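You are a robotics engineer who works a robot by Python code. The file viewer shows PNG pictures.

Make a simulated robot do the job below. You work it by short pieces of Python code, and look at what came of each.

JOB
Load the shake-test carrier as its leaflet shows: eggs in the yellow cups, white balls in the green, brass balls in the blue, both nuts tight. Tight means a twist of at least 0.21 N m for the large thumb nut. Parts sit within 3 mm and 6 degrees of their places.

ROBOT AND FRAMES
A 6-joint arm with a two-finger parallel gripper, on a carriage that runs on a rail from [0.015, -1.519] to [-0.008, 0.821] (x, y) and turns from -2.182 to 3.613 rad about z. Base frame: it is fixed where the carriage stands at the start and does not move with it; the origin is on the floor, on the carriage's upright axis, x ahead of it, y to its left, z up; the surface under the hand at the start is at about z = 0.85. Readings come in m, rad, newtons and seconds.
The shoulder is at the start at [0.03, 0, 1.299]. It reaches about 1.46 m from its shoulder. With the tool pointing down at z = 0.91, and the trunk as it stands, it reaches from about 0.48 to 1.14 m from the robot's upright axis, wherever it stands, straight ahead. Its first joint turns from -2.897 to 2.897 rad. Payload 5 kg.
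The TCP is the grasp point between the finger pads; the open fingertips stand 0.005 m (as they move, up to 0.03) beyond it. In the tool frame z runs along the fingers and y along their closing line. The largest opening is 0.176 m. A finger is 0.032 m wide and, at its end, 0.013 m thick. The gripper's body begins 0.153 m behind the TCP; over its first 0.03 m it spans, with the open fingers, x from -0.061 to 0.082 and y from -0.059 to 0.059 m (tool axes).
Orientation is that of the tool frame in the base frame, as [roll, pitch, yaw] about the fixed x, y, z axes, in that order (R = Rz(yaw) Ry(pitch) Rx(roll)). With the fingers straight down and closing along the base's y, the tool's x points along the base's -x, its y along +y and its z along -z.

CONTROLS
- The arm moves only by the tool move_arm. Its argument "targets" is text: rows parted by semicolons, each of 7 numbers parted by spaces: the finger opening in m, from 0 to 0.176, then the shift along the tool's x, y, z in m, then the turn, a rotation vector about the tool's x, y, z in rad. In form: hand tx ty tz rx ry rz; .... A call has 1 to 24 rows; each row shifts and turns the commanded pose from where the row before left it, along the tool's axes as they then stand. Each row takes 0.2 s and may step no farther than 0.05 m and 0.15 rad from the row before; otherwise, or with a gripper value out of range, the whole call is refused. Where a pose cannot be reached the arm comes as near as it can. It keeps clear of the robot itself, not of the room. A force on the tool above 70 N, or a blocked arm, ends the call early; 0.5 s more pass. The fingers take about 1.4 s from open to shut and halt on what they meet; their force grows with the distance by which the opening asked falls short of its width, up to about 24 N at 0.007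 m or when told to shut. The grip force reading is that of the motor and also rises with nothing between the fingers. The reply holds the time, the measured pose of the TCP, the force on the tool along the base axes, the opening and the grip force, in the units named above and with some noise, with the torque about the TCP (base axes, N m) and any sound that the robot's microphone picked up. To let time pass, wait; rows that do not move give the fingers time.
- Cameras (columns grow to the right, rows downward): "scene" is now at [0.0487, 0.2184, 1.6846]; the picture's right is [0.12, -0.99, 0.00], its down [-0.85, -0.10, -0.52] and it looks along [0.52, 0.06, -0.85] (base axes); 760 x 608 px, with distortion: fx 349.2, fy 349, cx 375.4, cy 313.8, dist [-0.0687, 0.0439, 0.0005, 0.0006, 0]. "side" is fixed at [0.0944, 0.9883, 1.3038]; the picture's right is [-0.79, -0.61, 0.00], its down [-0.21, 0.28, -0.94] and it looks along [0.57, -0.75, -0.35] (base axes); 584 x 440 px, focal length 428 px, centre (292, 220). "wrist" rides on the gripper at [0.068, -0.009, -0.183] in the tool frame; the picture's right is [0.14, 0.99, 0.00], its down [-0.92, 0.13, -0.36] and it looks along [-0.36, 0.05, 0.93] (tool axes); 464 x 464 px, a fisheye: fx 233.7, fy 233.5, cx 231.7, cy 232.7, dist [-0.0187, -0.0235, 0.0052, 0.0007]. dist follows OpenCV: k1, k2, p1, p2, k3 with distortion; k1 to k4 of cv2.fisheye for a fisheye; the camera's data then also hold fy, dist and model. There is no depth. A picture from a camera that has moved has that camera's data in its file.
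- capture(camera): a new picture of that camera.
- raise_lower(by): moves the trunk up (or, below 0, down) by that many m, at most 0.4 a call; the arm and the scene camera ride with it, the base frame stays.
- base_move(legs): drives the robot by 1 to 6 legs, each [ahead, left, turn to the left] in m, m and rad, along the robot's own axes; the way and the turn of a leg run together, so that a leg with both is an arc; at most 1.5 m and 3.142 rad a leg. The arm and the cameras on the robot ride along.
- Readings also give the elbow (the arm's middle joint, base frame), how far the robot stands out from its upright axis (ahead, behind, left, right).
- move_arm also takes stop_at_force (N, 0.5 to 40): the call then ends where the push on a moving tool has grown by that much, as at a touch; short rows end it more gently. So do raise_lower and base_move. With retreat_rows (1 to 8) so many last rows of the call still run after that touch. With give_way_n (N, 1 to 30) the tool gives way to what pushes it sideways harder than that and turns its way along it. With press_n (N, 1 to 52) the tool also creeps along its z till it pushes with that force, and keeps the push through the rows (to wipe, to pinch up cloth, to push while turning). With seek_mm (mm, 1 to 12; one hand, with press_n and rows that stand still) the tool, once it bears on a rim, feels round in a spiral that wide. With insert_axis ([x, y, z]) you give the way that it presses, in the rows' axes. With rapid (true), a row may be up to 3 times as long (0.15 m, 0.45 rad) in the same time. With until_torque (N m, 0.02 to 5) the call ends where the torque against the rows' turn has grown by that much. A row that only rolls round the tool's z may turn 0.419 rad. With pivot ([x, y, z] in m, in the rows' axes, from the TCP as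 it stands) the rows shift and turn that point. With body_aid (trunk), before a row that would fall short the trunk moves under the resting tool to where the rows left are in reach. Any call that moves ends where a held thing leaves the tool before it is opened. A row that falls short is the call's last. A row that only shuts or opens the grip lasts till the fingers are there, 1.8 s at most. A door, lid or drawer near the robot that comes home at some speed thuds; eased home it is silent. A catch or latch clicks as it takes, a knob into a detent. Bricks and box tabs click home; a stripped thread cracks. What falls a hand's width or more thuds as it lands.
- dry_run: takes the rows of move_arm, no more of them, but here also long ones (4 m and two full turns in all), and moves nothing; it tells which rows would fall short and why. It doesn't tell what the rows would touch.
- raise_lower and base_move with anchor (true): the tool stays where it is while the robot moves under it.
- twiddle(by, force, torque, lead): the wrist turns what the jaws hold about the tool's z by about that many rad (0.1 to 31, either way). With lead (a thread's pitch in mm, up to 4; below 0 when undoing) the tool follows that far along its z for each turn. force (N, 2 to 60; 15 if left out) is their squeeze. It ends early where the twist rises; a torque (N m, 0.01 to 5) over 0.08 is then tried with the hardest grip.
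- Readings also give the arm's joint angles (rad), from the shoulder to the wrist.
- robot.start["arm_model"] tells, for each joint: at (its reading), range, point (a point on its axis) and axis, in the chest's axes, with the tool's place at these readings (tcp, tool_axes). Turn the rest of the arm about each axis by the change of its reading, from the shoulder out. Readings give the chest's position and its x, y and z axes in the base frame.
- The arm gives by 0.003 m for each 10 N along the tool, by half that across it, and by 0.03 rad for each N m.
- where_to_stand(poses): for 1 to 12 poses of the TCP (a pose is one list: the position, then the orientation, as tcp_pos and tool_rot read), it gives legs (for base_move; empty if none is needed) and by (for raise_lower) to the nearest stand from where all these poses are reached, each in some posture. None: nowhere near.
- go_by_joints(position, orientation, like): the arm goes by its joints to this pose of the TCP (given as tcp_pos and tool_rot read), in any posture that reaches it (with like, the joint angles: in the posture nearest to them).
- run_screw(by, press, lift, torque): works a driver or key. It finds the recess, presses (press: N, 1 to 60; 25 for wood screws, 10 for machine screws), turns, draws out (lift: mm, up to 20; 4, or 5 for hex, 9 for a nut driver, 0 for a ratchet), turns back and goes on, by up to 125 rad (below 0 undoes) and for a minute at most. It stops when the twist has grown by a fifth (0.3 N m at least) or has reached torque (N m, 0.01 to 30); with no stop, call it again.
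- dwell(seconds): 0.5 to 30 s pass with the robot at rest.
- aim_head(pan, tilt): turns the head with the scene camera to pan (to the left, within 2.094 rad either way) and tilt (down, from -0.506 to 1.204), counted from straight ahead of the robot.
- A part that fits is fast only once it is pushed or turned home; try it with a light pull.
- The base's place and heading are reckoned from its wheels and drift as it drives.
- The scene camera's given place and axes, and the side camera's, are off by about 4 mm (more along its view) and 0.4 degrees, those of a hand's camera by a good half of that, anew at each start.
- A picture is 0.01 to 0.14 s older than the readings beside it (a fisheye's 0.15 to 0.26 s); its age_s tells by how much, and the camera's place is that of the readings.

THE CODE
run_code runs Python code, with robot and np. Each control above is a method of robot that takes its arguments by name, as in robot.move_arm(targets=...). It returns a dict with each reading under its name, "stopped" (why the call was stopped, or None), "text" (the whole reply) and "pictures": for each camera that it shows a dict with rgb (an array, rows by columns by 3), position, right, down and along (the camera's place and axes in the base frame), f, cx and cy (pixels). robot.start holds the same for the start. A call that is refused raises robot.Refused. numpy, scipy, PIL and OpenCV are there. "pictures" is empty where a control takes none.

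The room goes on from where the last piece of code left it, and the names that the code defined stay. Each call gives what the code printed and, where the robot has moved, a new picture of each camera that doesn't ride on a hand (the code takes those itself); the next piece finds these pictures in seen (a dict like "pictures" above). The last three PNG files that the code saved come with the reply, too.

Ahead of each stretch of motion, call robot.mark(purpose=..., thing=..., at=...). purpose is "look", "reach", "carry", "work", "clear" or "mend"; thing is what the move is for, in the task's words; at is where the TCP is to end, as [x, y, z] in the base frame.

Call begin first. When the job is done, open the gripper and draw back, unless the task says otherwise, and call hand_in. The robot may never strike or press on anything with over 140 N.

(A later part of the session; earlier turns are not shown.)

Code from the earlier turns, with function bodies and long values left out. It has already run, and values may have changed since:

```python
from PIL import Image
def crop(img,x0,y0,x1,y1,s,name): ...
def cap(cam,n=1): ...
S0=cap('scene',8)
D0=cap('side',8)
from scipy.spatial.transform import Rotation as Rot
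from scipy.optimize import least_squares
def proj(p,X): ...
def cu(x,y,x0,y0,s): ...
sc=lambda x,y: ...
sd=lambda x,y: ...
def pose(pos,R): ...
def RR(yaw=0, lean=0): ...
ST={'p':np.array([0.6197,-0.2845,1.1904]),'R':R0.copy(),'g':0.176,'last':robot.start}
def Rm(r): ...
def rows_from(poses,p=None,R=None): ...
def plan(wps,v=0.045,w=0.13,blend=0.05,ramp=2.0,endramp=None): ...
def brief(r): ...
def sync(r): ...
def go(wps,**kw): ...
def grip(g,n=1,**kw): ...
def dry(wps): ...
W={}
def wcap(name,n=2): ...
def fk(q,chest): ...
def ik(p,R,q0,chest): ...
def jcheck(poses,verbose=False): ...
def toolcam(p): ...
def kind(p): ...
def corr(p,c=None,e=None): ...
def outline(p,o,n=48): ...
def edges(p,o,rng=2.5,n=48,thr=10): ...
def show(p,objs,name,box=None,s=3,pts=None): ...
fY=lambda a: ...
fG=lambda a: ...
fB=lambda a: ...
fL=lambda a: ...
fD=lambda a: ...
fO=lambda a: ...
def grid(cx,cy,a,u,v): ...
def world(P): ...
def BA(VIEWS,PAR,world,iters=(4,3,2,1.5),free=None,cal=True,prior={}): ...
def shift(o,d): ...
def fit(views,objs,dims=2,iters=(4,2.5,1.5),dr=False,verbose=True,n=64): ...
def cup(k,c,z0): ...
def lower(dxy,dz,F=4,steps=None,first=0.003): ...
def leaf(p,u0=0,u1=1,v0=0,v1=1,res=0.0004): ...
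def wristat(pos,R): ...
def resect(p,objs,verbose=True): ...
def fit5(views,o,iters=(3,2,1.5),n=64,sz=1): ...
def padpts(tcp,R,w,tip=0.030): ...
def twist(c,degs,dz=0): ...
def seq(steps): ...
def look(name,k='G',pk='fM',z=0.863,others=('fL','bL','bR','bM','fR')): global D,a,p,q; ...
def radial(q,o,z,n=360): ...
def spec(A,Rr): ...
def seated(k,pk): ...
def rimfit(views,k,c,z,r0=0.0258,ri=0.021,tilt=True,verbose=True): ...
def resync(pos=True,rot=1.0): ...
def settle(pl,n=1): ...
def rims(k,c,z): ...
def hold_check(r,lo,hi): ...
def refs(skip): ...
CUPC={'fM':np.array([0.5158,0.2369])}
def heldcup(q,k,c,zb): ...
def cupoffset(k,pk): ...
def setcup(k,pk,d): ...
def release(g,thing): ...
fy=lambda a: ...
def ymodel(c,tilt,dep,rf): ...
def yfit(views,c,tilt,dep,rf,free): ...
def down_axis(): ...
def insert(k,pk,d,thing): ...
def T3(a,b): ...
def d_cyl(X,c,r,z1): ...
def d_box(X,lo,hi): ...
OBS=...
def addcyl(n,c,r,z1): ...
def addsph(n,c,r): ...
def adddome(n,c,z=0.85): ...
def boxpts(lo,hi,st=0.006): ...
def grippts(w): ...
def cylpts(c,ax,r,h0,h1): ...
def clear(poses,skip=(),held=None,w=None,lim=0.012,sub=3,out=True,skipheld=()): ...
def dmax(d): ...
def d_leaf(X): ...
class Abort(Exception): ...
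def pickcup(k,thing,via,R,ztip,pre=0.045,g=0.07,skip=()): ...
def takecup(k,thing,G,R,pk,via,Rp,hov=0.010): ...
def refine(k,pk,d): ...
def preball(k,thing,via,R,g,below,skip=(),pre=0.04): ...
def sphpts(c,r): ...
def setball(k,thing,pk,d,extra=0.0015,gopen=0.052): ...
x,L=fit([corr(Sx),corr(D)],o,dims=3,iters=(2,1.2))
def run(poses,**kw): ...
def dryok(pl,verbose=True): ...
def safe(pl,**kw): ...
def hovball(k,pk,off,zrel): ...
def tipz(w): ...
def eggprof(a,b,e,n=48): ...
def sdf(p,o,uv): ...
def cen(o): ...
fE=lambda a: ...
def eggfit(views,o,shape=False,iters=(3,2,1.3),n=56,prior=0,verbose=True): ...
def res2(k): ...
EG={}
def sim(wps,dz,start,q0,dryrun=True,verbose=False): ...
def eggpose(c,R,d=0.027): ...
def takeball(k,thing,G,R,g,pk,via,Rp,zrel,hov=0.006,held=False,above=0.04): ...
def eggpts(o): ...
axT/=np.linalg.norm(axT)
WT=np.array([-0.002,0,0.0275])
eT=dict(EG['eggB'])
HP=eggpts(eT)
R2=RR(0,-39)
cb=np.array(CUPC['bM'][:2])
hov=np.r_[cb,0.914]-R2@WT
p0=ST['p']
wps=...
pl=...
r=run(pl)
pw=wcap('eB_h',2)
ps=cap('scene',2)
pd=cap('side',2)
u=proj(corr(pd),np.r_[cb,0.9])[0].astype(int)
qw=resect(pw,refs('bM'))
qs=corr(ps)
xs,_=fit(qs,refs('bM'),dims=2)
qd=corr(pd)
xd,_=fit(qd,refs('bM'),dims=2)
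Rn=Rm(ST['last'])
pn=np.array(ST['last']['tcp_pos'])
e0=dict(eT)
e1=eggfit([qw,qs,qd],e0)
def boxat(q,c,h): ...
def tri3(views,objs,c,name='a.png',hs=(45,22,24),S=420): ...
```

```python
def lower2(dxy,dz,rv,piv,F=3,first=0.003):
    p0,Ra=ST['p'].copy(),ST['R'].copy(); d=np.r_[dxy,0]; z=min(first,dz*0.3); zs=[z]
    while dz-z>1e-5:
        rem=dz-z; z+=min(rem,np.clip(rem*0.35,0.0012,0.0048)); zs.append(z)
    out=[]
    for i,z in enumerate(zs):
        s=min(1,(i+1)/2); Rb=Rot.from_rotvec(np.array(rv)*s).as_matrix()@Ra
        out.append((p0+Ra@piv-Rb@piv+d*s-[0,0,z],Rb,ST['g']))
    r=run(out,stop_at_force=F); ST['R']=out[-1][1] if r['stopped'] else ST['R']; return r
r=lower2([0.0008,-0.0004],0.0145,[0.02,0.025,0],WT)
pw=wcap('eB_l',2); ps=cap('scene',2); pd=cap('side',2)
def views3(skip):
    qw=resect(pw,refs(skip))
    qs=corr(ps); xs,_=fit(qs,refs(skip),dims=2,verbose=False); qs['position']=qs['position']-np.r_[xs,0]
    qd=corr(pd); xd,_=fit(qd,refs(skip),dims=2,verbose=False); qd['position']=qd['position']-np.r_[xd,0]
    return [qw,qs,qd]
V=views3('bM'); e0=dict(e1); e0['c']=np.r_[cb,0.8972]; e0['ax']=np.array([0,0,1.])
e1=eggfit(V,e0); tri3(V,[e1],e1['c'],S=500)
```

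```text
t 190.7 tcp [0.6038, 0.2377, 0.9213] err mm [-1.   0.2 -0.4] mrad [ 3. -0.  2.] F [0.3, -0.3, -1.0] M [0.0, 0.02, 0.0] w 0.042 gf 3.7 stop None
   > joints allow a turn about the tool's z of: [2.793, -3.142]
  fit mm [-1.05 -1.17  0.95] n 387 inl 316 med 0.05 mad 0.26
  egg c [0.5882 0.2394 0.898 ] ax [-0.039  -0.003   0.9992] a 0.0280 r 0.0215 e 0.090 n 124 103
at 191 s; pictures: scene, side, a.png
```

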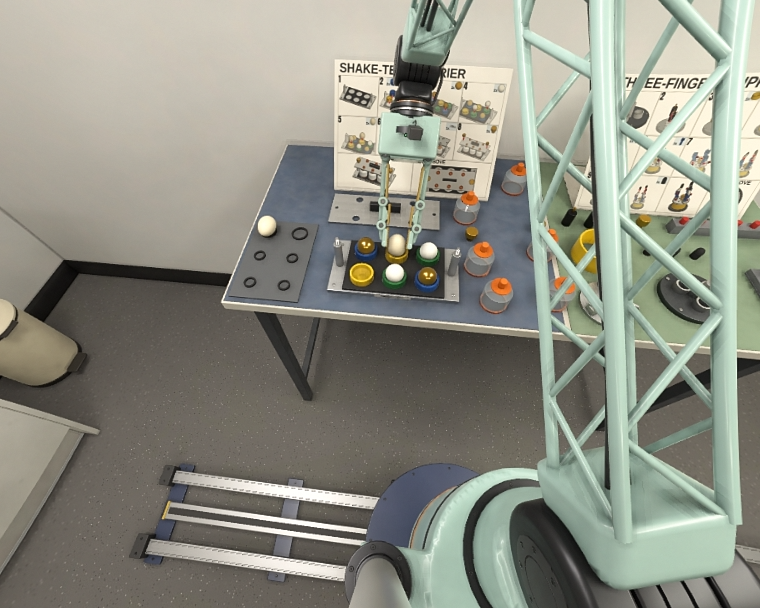

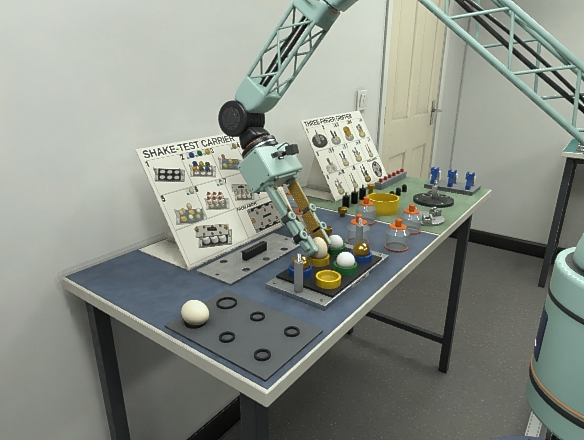

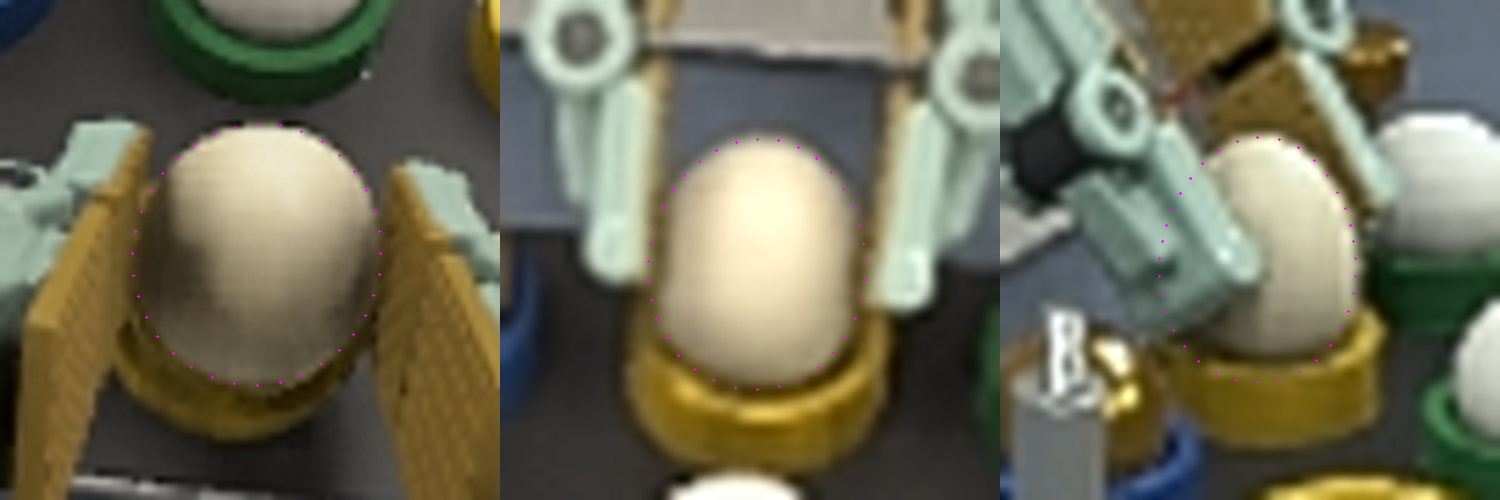

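```python
r=lower2([-0.0002,-0.0006],0.0026,[0,0.015,0],WT,F=2)
pw=wcap('eB_l2',2); ps=cap('scene',2); pd=cap('side',2)
V=views3('bM'); e0=dict(e1); e0['c']=np.r_[cb,0.896]; e0['ax']=np.array([0,0,1.])
e1=eggfit(V,e0); tri3(V,[e1],e1['c'],S=500)
```

```text
t 191.9 tcp [0.6043, 0.2365, 0.9195] err mm [-0.6 -0.4  0.6] mrad [ 3. -1.  1.] F [0.6, 0.6, -0.4] M [0.01, 0.02, 0.0] w 0.042 gf 4.3 stop None
   > joints allow a turn about the tool's z of: [2.793, -3.142]
  fit mm [-0.87 -1.27  1.98] n 392 inl 323 med 0.05 mad 0.29
  egg c [0.5884 0.2384 0.8951] ax [-0.0157 -0.0136  0.9998] a 0.0280 r 0.0215 e 0.090 n 122 88
at 192 s; pictures: scene, side, a.png
```

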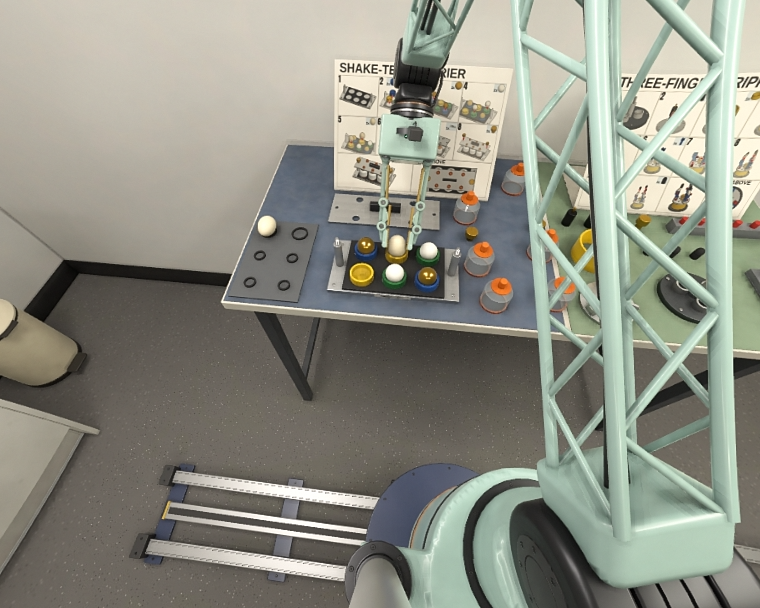

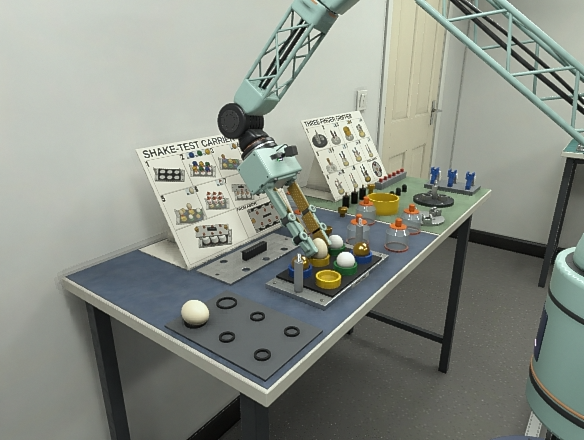

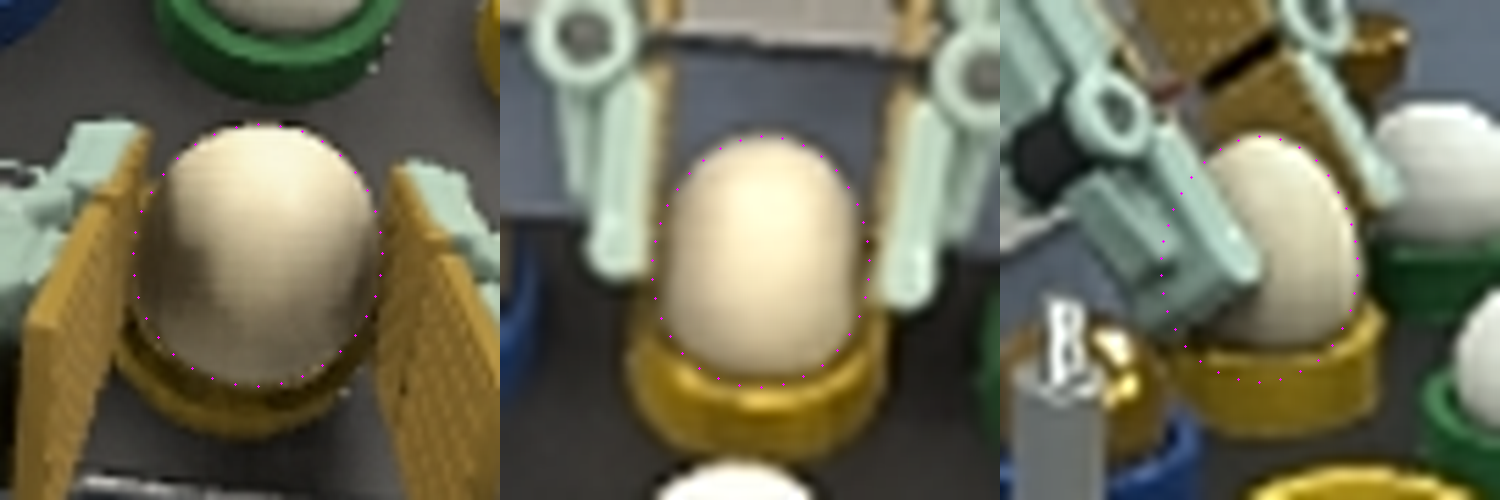

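```python
r=release(0.051,'egg')
pw=wcap('eB_r',2); ps=cap('scene',2); pd=cap('side',2)
V=views3('bM'); e0=dict(e1); e0['c']=np.r_[cb,0.891]; e0['ax']=np.array([0,0,1.])
e1=eggfit(V,e0); tri3(V,[e1],e1['c'],S=500)
```

```text
t 192.4 tcp [0.6043, 0.2365, 0.9195] err mm [-0.6 -0.4  0.6] mrad [ 3. -1.  1.] F [-0.6, 0.3, 0.0] M [0.02, 0.01, 0.01] w 0.0503 gf 0.2 stop None
   > mean force: [0.23, 0.09, -0.81]
   > joints allow a turn about the tool's z of: [2.793, -3.142]
  fit mm [-0.57 -2.01  1.83] n 382 inl 321 med 0.05 mad 0.27
  egg c [0.5874 0.2399 0.8916] ax [-0.0092  0.0018  1.    ] a 0.0280 r 0.0215 e 0.090 n 130 103
at 192 s; pictures: scene, side, a.png
```

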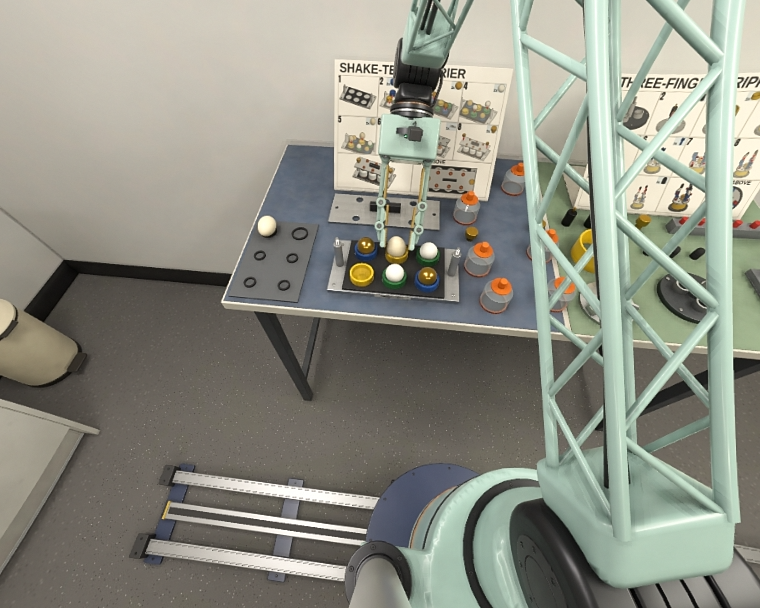

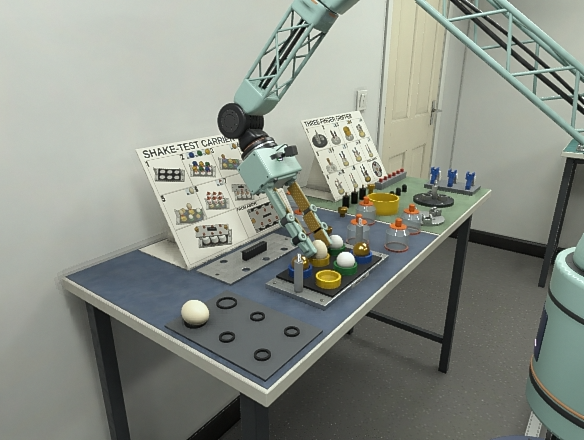

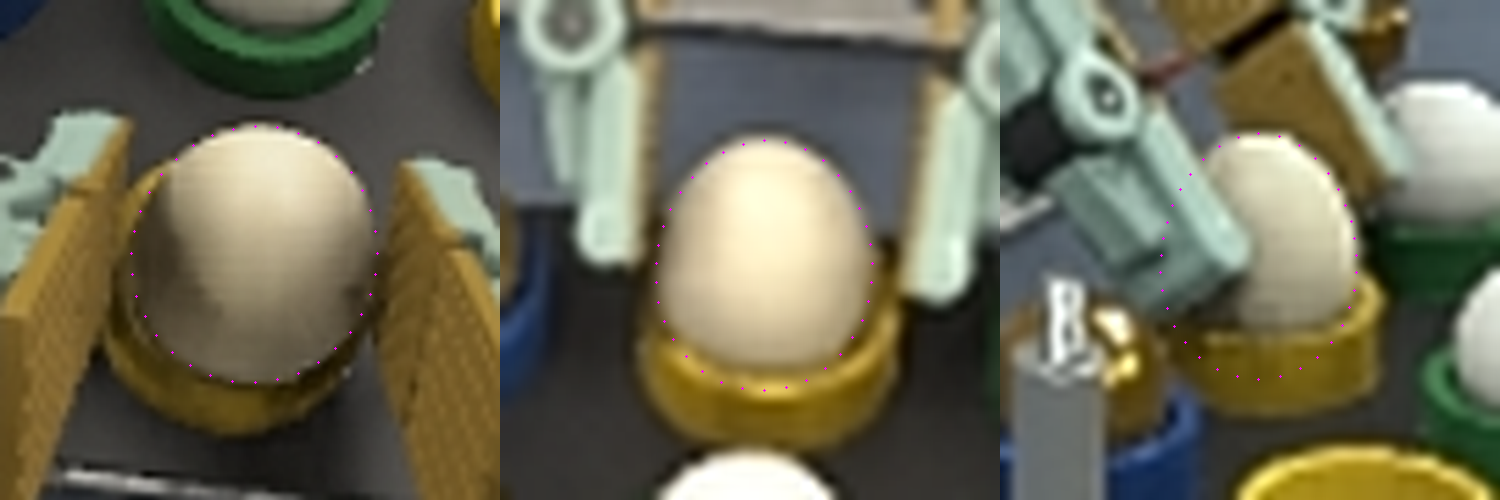

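```python
def addegg(n,c):
    c=np.array(c[:2]); OBS[n]=lambda X,c=c:np.minimum(np.linalg.norm(X-np.r_[c,0.889],axis=1)-0.0218,np.minimum(np.linalg.norm(X-np.r_[c,0.897],axis=1)-0.0195,np.linalg.norm(X-np.r_[c,0.904],axis=1)-0.0155))
addegg('egg_bM',[0.5874,0.239])
cf=np.array(CUPC['fL'][:2])
for yaw in list(range(-180,181,15))+[40,50,55,-35,-40,-50]:
    R3=RR(yaw,-40); p3=np.r_[cf,0.8935]-R3@WT
    res=clear([(p3,R3,0.051)],out=False,skip=('cup_fL','tray','carrier','table'))
    s=sorted(res.items(),key=lambda a:a[1][0])[:3]
    print(yaw,[(k,round(v[0]*1e3,1)) for k,v in s])
```

```text
-180 [('cup_fM', np.float64(8.1)), ('ball_fM', np.float64(13.8)), ('studL', np.float64(14.9))]
-165 [('ball_fM', np.float64(4.7)), ('cup_fM', np.float64(6.6)), ('studL', np.float64(21.8))]
-150 [('ball_fM', np.float64(-2.2)), ('cup_fM', np.float64(9.0)), ('ball_bL', np.float64(27.3))]
-135 [('ball_fM', np.float64(3.5)), ('cup_fM', np.float64(14.2)), ('ball_bL', np.float64(18.5))]
-120 [('ball_fM', np.float64(12.6)), ('ball_bL', np.float64(13.5)), ('cup_bL', np.float64(16.8))]
-105 [('cup_bL', np.float64(12.2)), ('ball_bL', np.float64(13.2)), ('ball_fM', np.float64(19.2))]
-90 [('cup_bL', np.float64(8.7)), ('ball_bL', np.float64(13.6)), ('egg_bM', np.float64(20.6))]
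-75 [('ball_bL', np.float64(3.5)), ('cup_bL', np.float64(7.3)), ('studL', np.float64(18.9))]
-60 [('ball_bL', np.float64(-2.3)), ('cup_bL', np.float64(9.7)), ('ball_fM', np.float64(13.9))]
-45 [('ball_bL', np.float64(4.3)), ('ball_fM', np.float64(5.5)), ('studL', np.float64(6.9))]
-30 [('ball_fM', np.float64(-2.0)), ('studL', np.float64(5.4)), ('cup_fM', np.float64(9.6))]
-15 [('studL', np.float64(2.3)), ('ball_fM', np.float64(2.6)), ('cup_fM', np.float64(6.6))]
0 [('studL', np.float64(-5.0)), ('cup_fM', np.float64(7.7)), ('ball_fM', np.float64(12.7))]
15 [('studL', np.float64(-5.3)), ('cup_fM', np.float64(11.2)), ('ball_fM', np.float64(13.5))]
30 [('studL', np.float64(-1.9)), ('ball_bL', np.float64(13.2)), ('ball_fM', np.float64(13.4))]
45 [('ball_bL', np.float64(4.3)), ('studL', np.float64(5.7)), ('cup_bL', np.float64(15.5))]
60 [('ball_bL', np.float64(-2.3)), ('cup_bL', np.float64(10.0)), ('studL', np.float64(16.0))]
75 [('studL', np.float64(1.0)), ('ball_bL', np.float64(3.5)), ('cup_bL', np.float64(7.3))]
90 [('studL', np.float64(-3.6)), ('cup_bL', np.float64(8.5)), ('ball_bL', np.float64(13.6))]
105 [('studL', np.float64(-7.2)), ('cup_bL', np.float64(12.0)), ('ball_bL', np.float64(13.2))]
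120 [('studL', np.float64(-2.1)), ('ball_bL', np.float64(13.5)), ('cup_bL', np.float64(16.5))]
135 [('studL', np.float64(3.8)), ('ball_bL', np.float64(18.5)), ('ball_fM', np.float64(19.4))]
150 [('studL', np.float64(5.4)), ('ball_fM', np.float64(13.9)), ('cup_fM', np.float64(16.5))]
165 [('studL', np.float64(9.7)), ('cup_fM', np.float64(11.8)), ('ball_fM', np.float64(13.4))]
180 [('cup_fM', np.float64(8.1)), ('ball_fM', np.float64(13.8)), ('studL', np.float64(14.9))]
40 [('studL', np.float64(1.2)), ('ball_bL', np.float64(7.6)), ('ball_fM', np.float64(15.9))]
50 [('ball_bL', np.float64(1.3)), ('studL', np.float64(11.2)), ('cup_bL', np.float64(13.4))]
55 [('ball_bL', np.float64(-1.0)), ('cup_bL', np.float64(11.6)), ('studL', np.float64(16.2))]
-35 [('ball_fM', np.float64(-0.2)), ('studL', np.float64(5.4)), ('ball_bL', np.float64(10.5))]
-40 [('ball_fM', np.float64(2.2)), ('studL', np.float64(5.4)), ('ball_bL', np.float64(7.6))]
-50 [('ball_bL', np.float64(1.3)), ('ball_fM', np.float64(8.5)), ('studL', np.float64(9.6))]
at 192 s; pictures: none, as the robot has not moved
```

```python
eA=EG['eggA']; axA=np.array(eA['ax']); wA=np.array(eA['c'])-axA*0.0025
RA=RR(1.0,50); pA=wA-RA@np.array([-0.002,0,0.027]); print(pA)
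q0=np.array(ST['last']['joint angles']); ch=np.array(ST['last']['chest position']); print(ch)
qA,e=ik(pA,RA,[-0.963,0.714,0,2.262,-2.063,0.785,2.948],ch); print('pick',qA.round(2),e)
qP,e=ik(pA-RA[:,2]*0.04,RA,qA,ch); print('pre',qP.round(2),e)
for yaw in (-97,-90,46,180):
    R3=RR(yaw,-40); p3=np.r_[cf,0.8935]-R3@WT
    print('yaw',yaw,p3)
    wps=[(pA+[0.005,0,0.06],RR(1,47)),((0.64,0.48,0.99),RR(yaw*0.3,10)),((0.57,0.36,1.0),RR(yaw*0.8,-27)),(p3+[0,0,0.05],R3),(p3,R3)]
    Q=sim(wps,0,(pA,RA),qA); print('   end',Q[-1].round(2))
```

```text
[0.617  0.5623 0.8904]
[-0.0003  0.0002  1.1001]
pick [-1.03  0.75  0.    2.11 -1.88  0.75  2.79] 3.1218861244053706e-08
pre [-1.07  0.7   0.    2.14 -1.83  0.76  2.77] 6.2405351141499204e-09
yaw -97 [0.512  0.2932 0.9159]
  rows 22 step 0.28 min [-1.03  0.42  0.    1.81 -1.88  0.55  0.15] max [-0.18  0.75  0.    2.5   1.75  0.75  2.79]
    every row is in reach
   end [-0.18  0.54  0.    2.5   1.75  0.67  0.15]
yaw -90 [0.514  0.2931 0.9159]
  rows 22 step 0.28 min [-1.03  0.44  0.    1.81 -1.88  0.54  0.23] max [-0.16  0.75  0.    2.45  1.56  0.75  2.79]
    every row is in reach
   end [-0.16  0.55  0.    2.45  1.56  0.69  0.23]
yaw 46 [0.5252 0.3208 0.9159]
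  rows 18 step 0.49 min [-1.03  0.53  0.    1.69 -1.88  0.39 -0.11] max [-0.6   0.78  0.    2.11 -0.    1.37  2.79]
    every row is in reach
   end [-0.64  0.78  0.    1.74 -0.11  1.31 -0.1 ]
yaw 180 [0.4979 0.3092 0.9159]
  rows 31 step 0.64 min [-1.03  0.39  0.    1.87 -2.27  0.22 -1.  ] max [-0.65  0.75  0.    2.64  0.07  0.75  2.79]
    would fall short: row 18, 19, 20, 21, 22, 23, 24 (row 18: the arm would meet the robot's body; short by 0.006 m and 0.07 rad; no clear posture reaches the last pose from here; it does with the tool turned by [-0.192, 0.0, -0.175] rad about the base axes; with 
   end [-0.88  0.52  0.    2.64 -2.27  0.71  0.02]
at 192 s; pictures: scene, side
```

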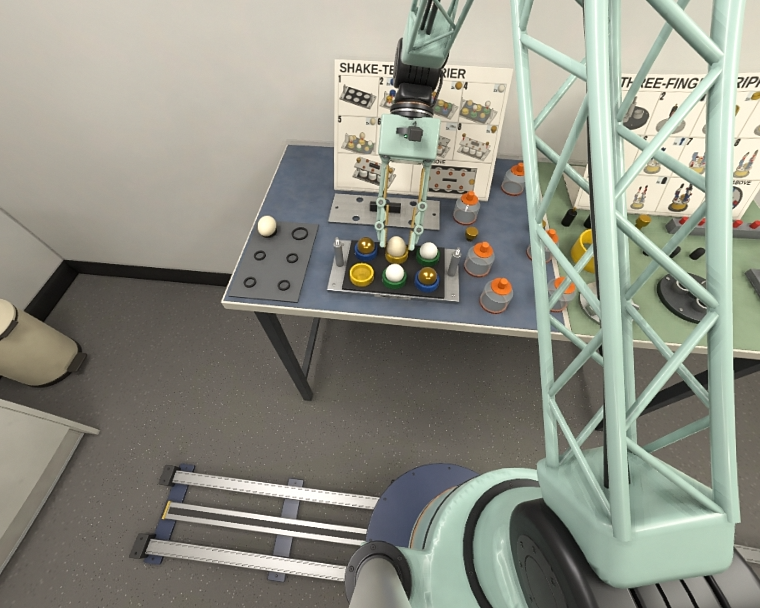

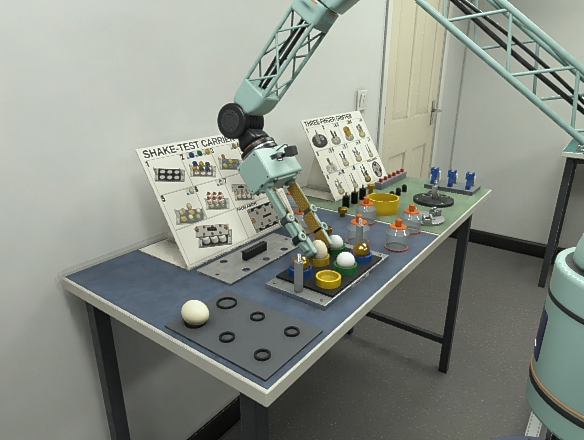

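```python
p0=ST['p']; pre=pA-RA[:,2]*0.04+[0,-0.001,0.004]
wps=[(p0+[0.018,0,0.045],None,0.051),((0.64,0.34,1.0),RR(0,-22),0.058),((0.655,0.48,0.99),RR(0,18)),(pre+[-0.002,-0.004,0.022],RR(1,46)),(pre,RA)]
pl=settle(plan(wps,w=0.10,blend=0.04))
safe(pl,minc=0.0015)
print(len(pl))
robot.mark(purpose='clear',thing='egg',at=list(wps[0][0]))
k=next(i for i,q in enumerate(pl) if q[0][2]>p0[2]+0.04); print(k)
robot.mark(purpose='reach',thing='egg',at=list(pA))
r=run(pl); print(r['joint angles'])
pw=wcap('eA_p',2); ps=cap('scene',2); pd=cap('side',2)
crop(pw['rgb'],0,0,464,464,2,'a.png')
u=proj(corr(pd),np.r_[cb,0.9])[0].astype(int); crop(pd['rgb'],130,200,400,380,4,'c.png')
```

```text
rows 21 max joint step 0.36 min [-1.07  0.53  0.    1.61 -1.82  0.44  0.17] max [-0.28  0.8   0.    2.15  0.2   1.43  2.76]
clear mm: {'egg_bM': (np.float64(3.3), 0), 'cup_bM': (np.float64(7.5), 0), 'cup_bR': (np.float64(10.9), 0), 'cup_bL': (np.float64(12.7), 0), 'ball_bR': (np.float64(13.1), 0), 'ball_bL': (np.float64(14.4), 0)}
21
1
t 197.1 tcp [0.5872, 0.5629, 0.9206] err mm [0.8 2.1 0.5] mrad [ 2. -1.  2.] F [1.1, 0.1, -0.4] M [-0.03, -0.03, -0.03] w 0.0574 gf 0.1 stop None
   > joints allow a turn about the tool's z of: [0.175, -5.76]
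[-1.075, 0.693, 0.0, 2.147, -1.82, 0.759, 2.756]
at 197 s; pictures: scene, side, a.png, c.png
```

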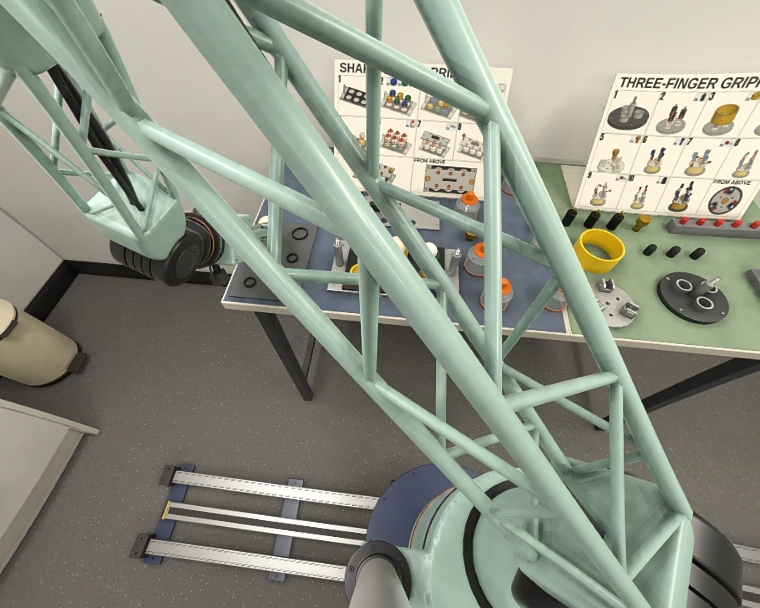

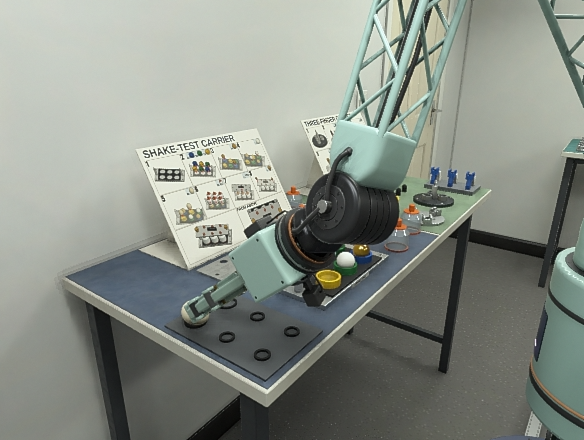

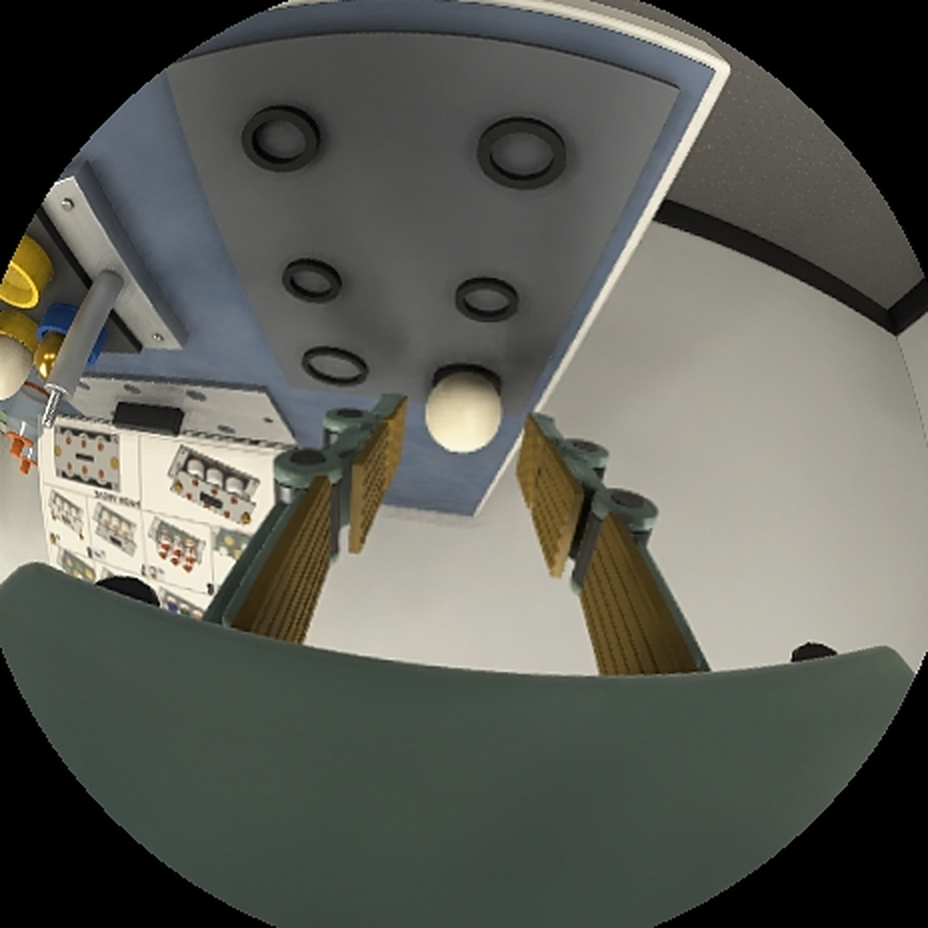

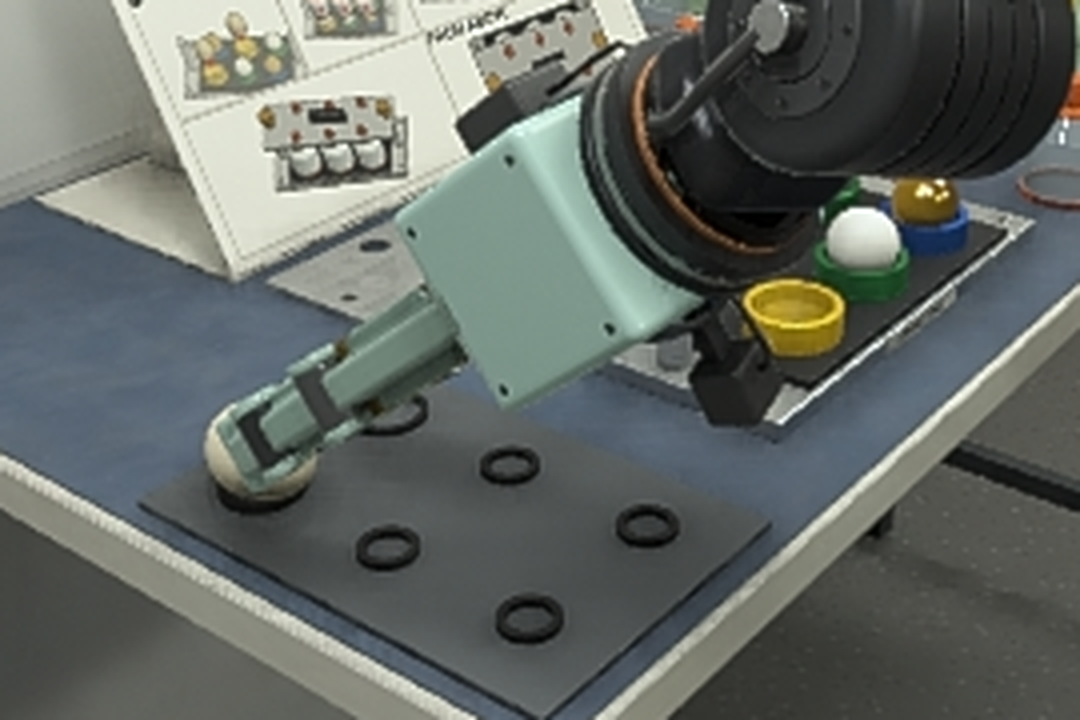

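```python
qw=corr(pw); x,L=fit(qw,eA,dims=2); print(L[0]['c'])
Rn=Rm(ST['last']); pn=np.array(ST['last']['tcp_pos'])
print('egg in tool',Rn.T@(L[0]['c']-pn), 'map',Rn.T@(eA['c']-pn))
e5=eggfit([qw,corr(D0)],L[0]); 
tri3([qw,corr(D0),corr(S0)],[L[0]],L[0]['c'],S=500,hs=(35,24,18))
```

```text
Traceback (most recent call last):
  File "code86", line 1, in <module>
    qw=corr(pw); x,L=fit(qw,eA,dims=2); print(L[0]['c'])
                     ~~~^^^^^^^^^^^^^^
  File "code12", line 18, in fit
    L=mk(x); E=[(q,i,*edges(q,o,rng,n)) for q in views for i,o in enumerate(L)]
  File "code12", line 13, in mk
    L=[shift(o,x[:dims]) for o in objs]
       ~~~~~^^^^^^^^^^^^
  File "code12", line 5, in shift
    else: o['c']=np.array(o['c'][:2])+d[:2]; o['z0']+=d[2]; o['z1']+=d[2]
                                             ~^^^^^^
KeyError: 'z0'
at 197 s; pictures: none, as the robot has not moved
```

```python
def eggxy(q,o,dims=2):
    x=np.zeros(dims)
    def mk(x):
        a=dict(o); a['c']=np.array(o['c'])+np.r_[x,np.zeros(3-dims)]; return a
    for rng in (4,2.5,1.3):
        pts,gn=edges(q,mk(x),rng,56,thr=14)
        s=least_squares(lambda x:sdf(q,mk(x),pts)/gn,x,loss='cauchy',f_scale=0.3,x_scale=0.001); x=s.x
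    print('  shift mm',(x*1e3).round(1),len(s.fun),int((abs(s.fun)<0.5).sum())); return mk(x)
qw=corr(pw); a1=eggxy(qw,eA); a2=eggxy(qw,eA,3)
Rn=Rm(ST['last']); pn=np.array(ST['last']['tcp_pos'])
print('egg in tool',Rn.T@(a1['c']-pn), Rn.T@(a2['c']-pn),'map',Rn.T@(eA['c']-pn))
print(W.keys())
tri3([qw,corr(D0),corr(S0)],[a1],a1['c'],S=500,hs=(35,24,18))
```

```text
shift mm [-0.2 -0.6] 56 50
  shift mm [ 0.7 -0.5 -0.5] 56 51
egg in tool [ 0.0038 -0.0018  0.0671] [ 0.0035 -0.0018  0.0682] map [ 0.0036 -0.0013  0.0673]
dict_keys(['start', 'over', 'G1pre', 'G1held', 'G1hov', 'G1hov2', 'G1hov3', 'G1in', 'G1in2', 'G1rel', 'G1re', 'G1re2', 'G1re3', 'G1re4', 'G1re5', 'G1re6', 'G1re7', 'G1re8', 'G1re9', 'G1re10', 'G1re11', 'G1re12', 'G1re13', 'G1done', 'leaf5', 'B1held', 'B1hov', 'B1in', 'Y1pre', 'Y1held', 'Y1hov', 'Y1hov2', 'Y1in', 'G2pre', 'G2held', 'G2hov', 'G2in', 'Y2pre', 'Y2held', 'Y2hov', 'Y2in', 'B2pre', 'B2held', 'B2hov', 'B2in', 'brassBpre', 'brassBheld', 'brassBhov', 'brassApre', 'brassAheld', 'brassAhov', 'whiteBpre', 'whiteBheld', 'whiteBhov', 'whiteApre', 'whiteAheld', 'whiteAhov', 'eggBpre', 'eggBheld', 'eB_h', 'eB_l', 'eB_l2', 'eB_r', 'eA_p'])
at 197 s; pictures: a.png
```

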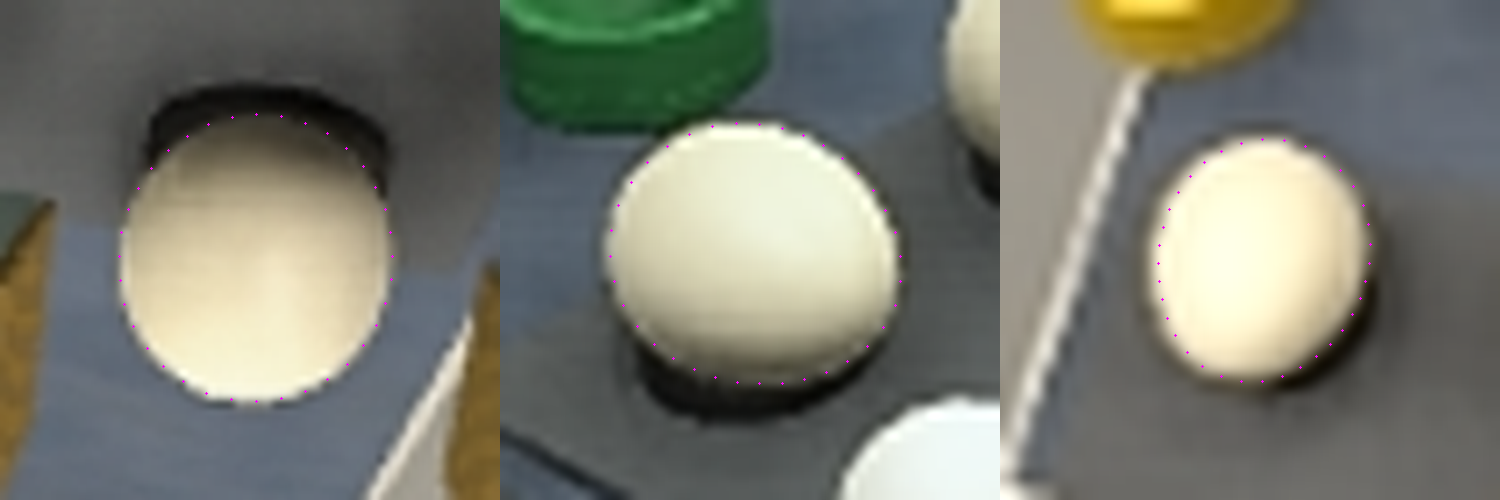

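```python
tg=pn+Rn@(Rn.T@(a1['c']-pn)-(WT+axT*0.0025))+[0.0013,-0.0006,0.0005]; print(tg)
pl=settle(plan([(tg,RA)],v=0.02)); safe(pl,minc=0.002,skip=('ringeggA',))
r=run(pl)
pw=wcap('eA_g',2); qw=corr(pw); a1=eggxy(qw,eA)
Rn=Rm(r); pn=np.array(r['tcp_pos']); print('egg in tool',Rn.T@(a1['c']-pn))
crop(pw['rgb'],130,130,330,330,4,'a.png')
```

```text
[0.6177 0.561  0.8912]
rows 6 max joint step 0.02 min [-1.07  0.7   0.    2.11 -1.89  0.75  2.76] max [-1.03  0.75  0.    2.14 -1.83  0.76  2.79]
clear mm: {'mat': (np.float64(3.7), 4), 'eggA': (np.float64(5.6), 4), 'table': (np.float64(7.7), 4)}
t 198.7 tcp [0.6165, 0.5605, 0.8917] err mm [-1.2 -0.5  0.5] mrad [1. 2. 0.] F [0.0, 0.6, 0.1] M [-0.01, -0.03, 0.0] w 0.0574 gf 0.0 stop None
   > joints allow a turn about the tool's z of: [0.175, -5.76]
  shift mm [-0.9 -1.3] 35 33
egg in tool [0.0007 0.0005 0.0256]
at 199 s; pictures: scene, side, a.png
```

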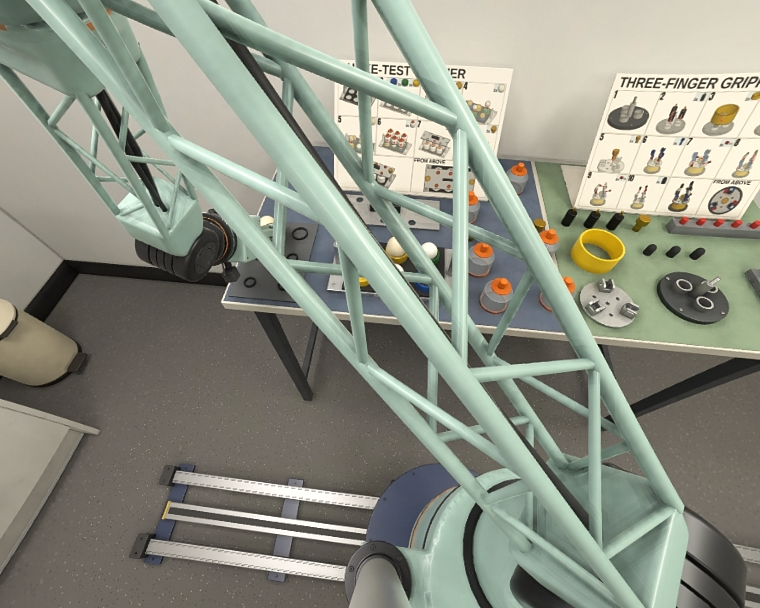

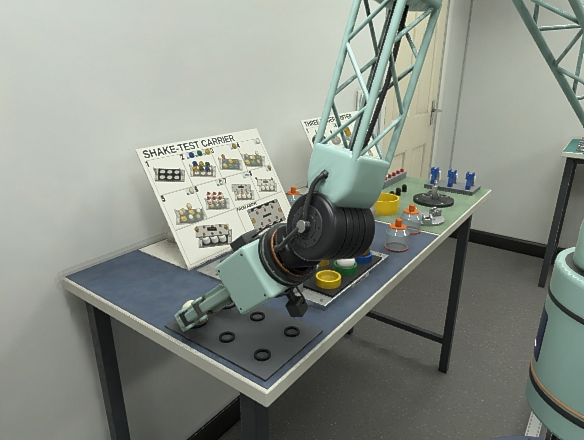

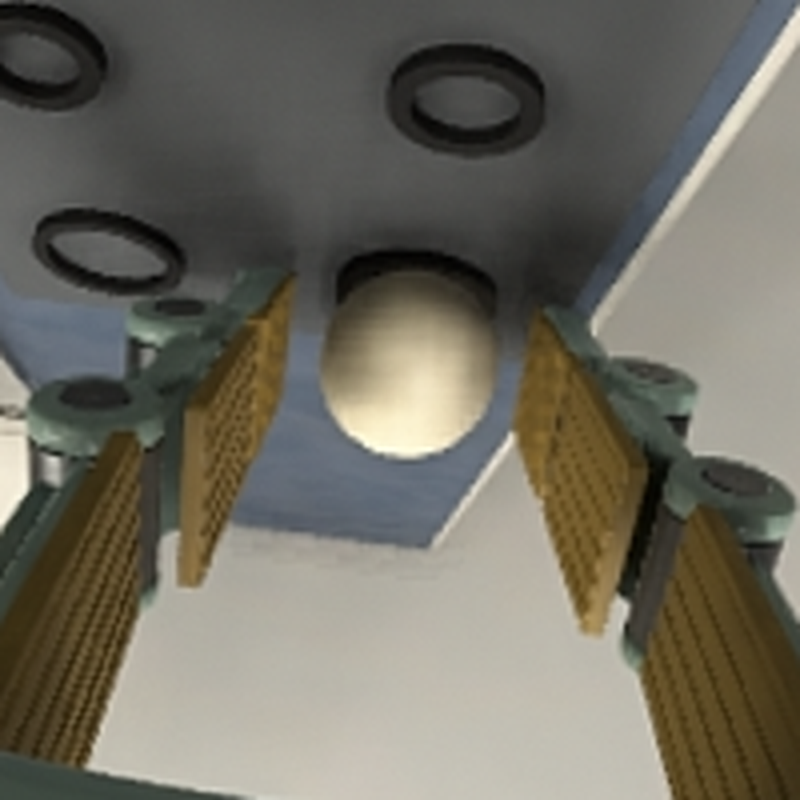

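```python
r=grip(0.040,2); hold_check(r,0.040,0.045)
OBS.pop('eggA',None)
pw=wcap('eA_held',2)
axTA=Rn.T@axA; print(axTA)
crop(pw['rgb'],130,130,330,330,4,'a.png')
R3=RR(-97,-41); print(R3@axTA)
hov=np.r_[cf,0.914]-R3@WT; p0=ST['p']
wps=[(p0+[0.005,0,0.06],RR(1,47)),((0.635,0.48,0.995),RR(-28,12)),((0.555,0.345,1.005),RR(-80,-27)),(hov+[0,0,0.035],R3),(hov,R3)]
pl=settle(plan(wps,w=0.11))
try:
    safe(pl,held=HP,w=0.043,skip=('ringeggA',)); print('ok',len(pl))
except Abort as e: print('abort',e)
```

```text
t 199.6 tcp [0.6167, 0.5607, 0.892] err mm [-1.  -0.3  0.8] mrad [1. 2. 0.] F [0.2, 0.3, 0.9] M [0.01, -0.02, 0.03] w 0.0423 gf 4.5 stop None
   > mean force: [0.62, 0.37, 0.37]
   > joints allow a turn about the tool's z of: [0.175, -5.76]
held True
[ 0.6193 -0.0075 -0.7851]
[-0.0133 -0.0464  0.9988]
rows 26 max joint step 0.24 min [-1.03  0.4   0.    1.82 -1.84  0.55  0.21] max [-0.16  0.72  0.    2.5   1.7   0.73  2.73]
clear mm: {'held>studL': (np.float64(3.8), 19), 'held>mat': (np.float64(5.1), 0), 'held>cup_fL': (np.float64(7.5), 24), 'held>table': (np.float64(9.1), 0), 'mat': (np.float64(9.8), 0), 'table': (np.float64(13.8), 0)}
abort {'held>studL': (np.float64(0.00379367149635246), 19)}
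at 200 s; pictures: scene, side, a.png
```

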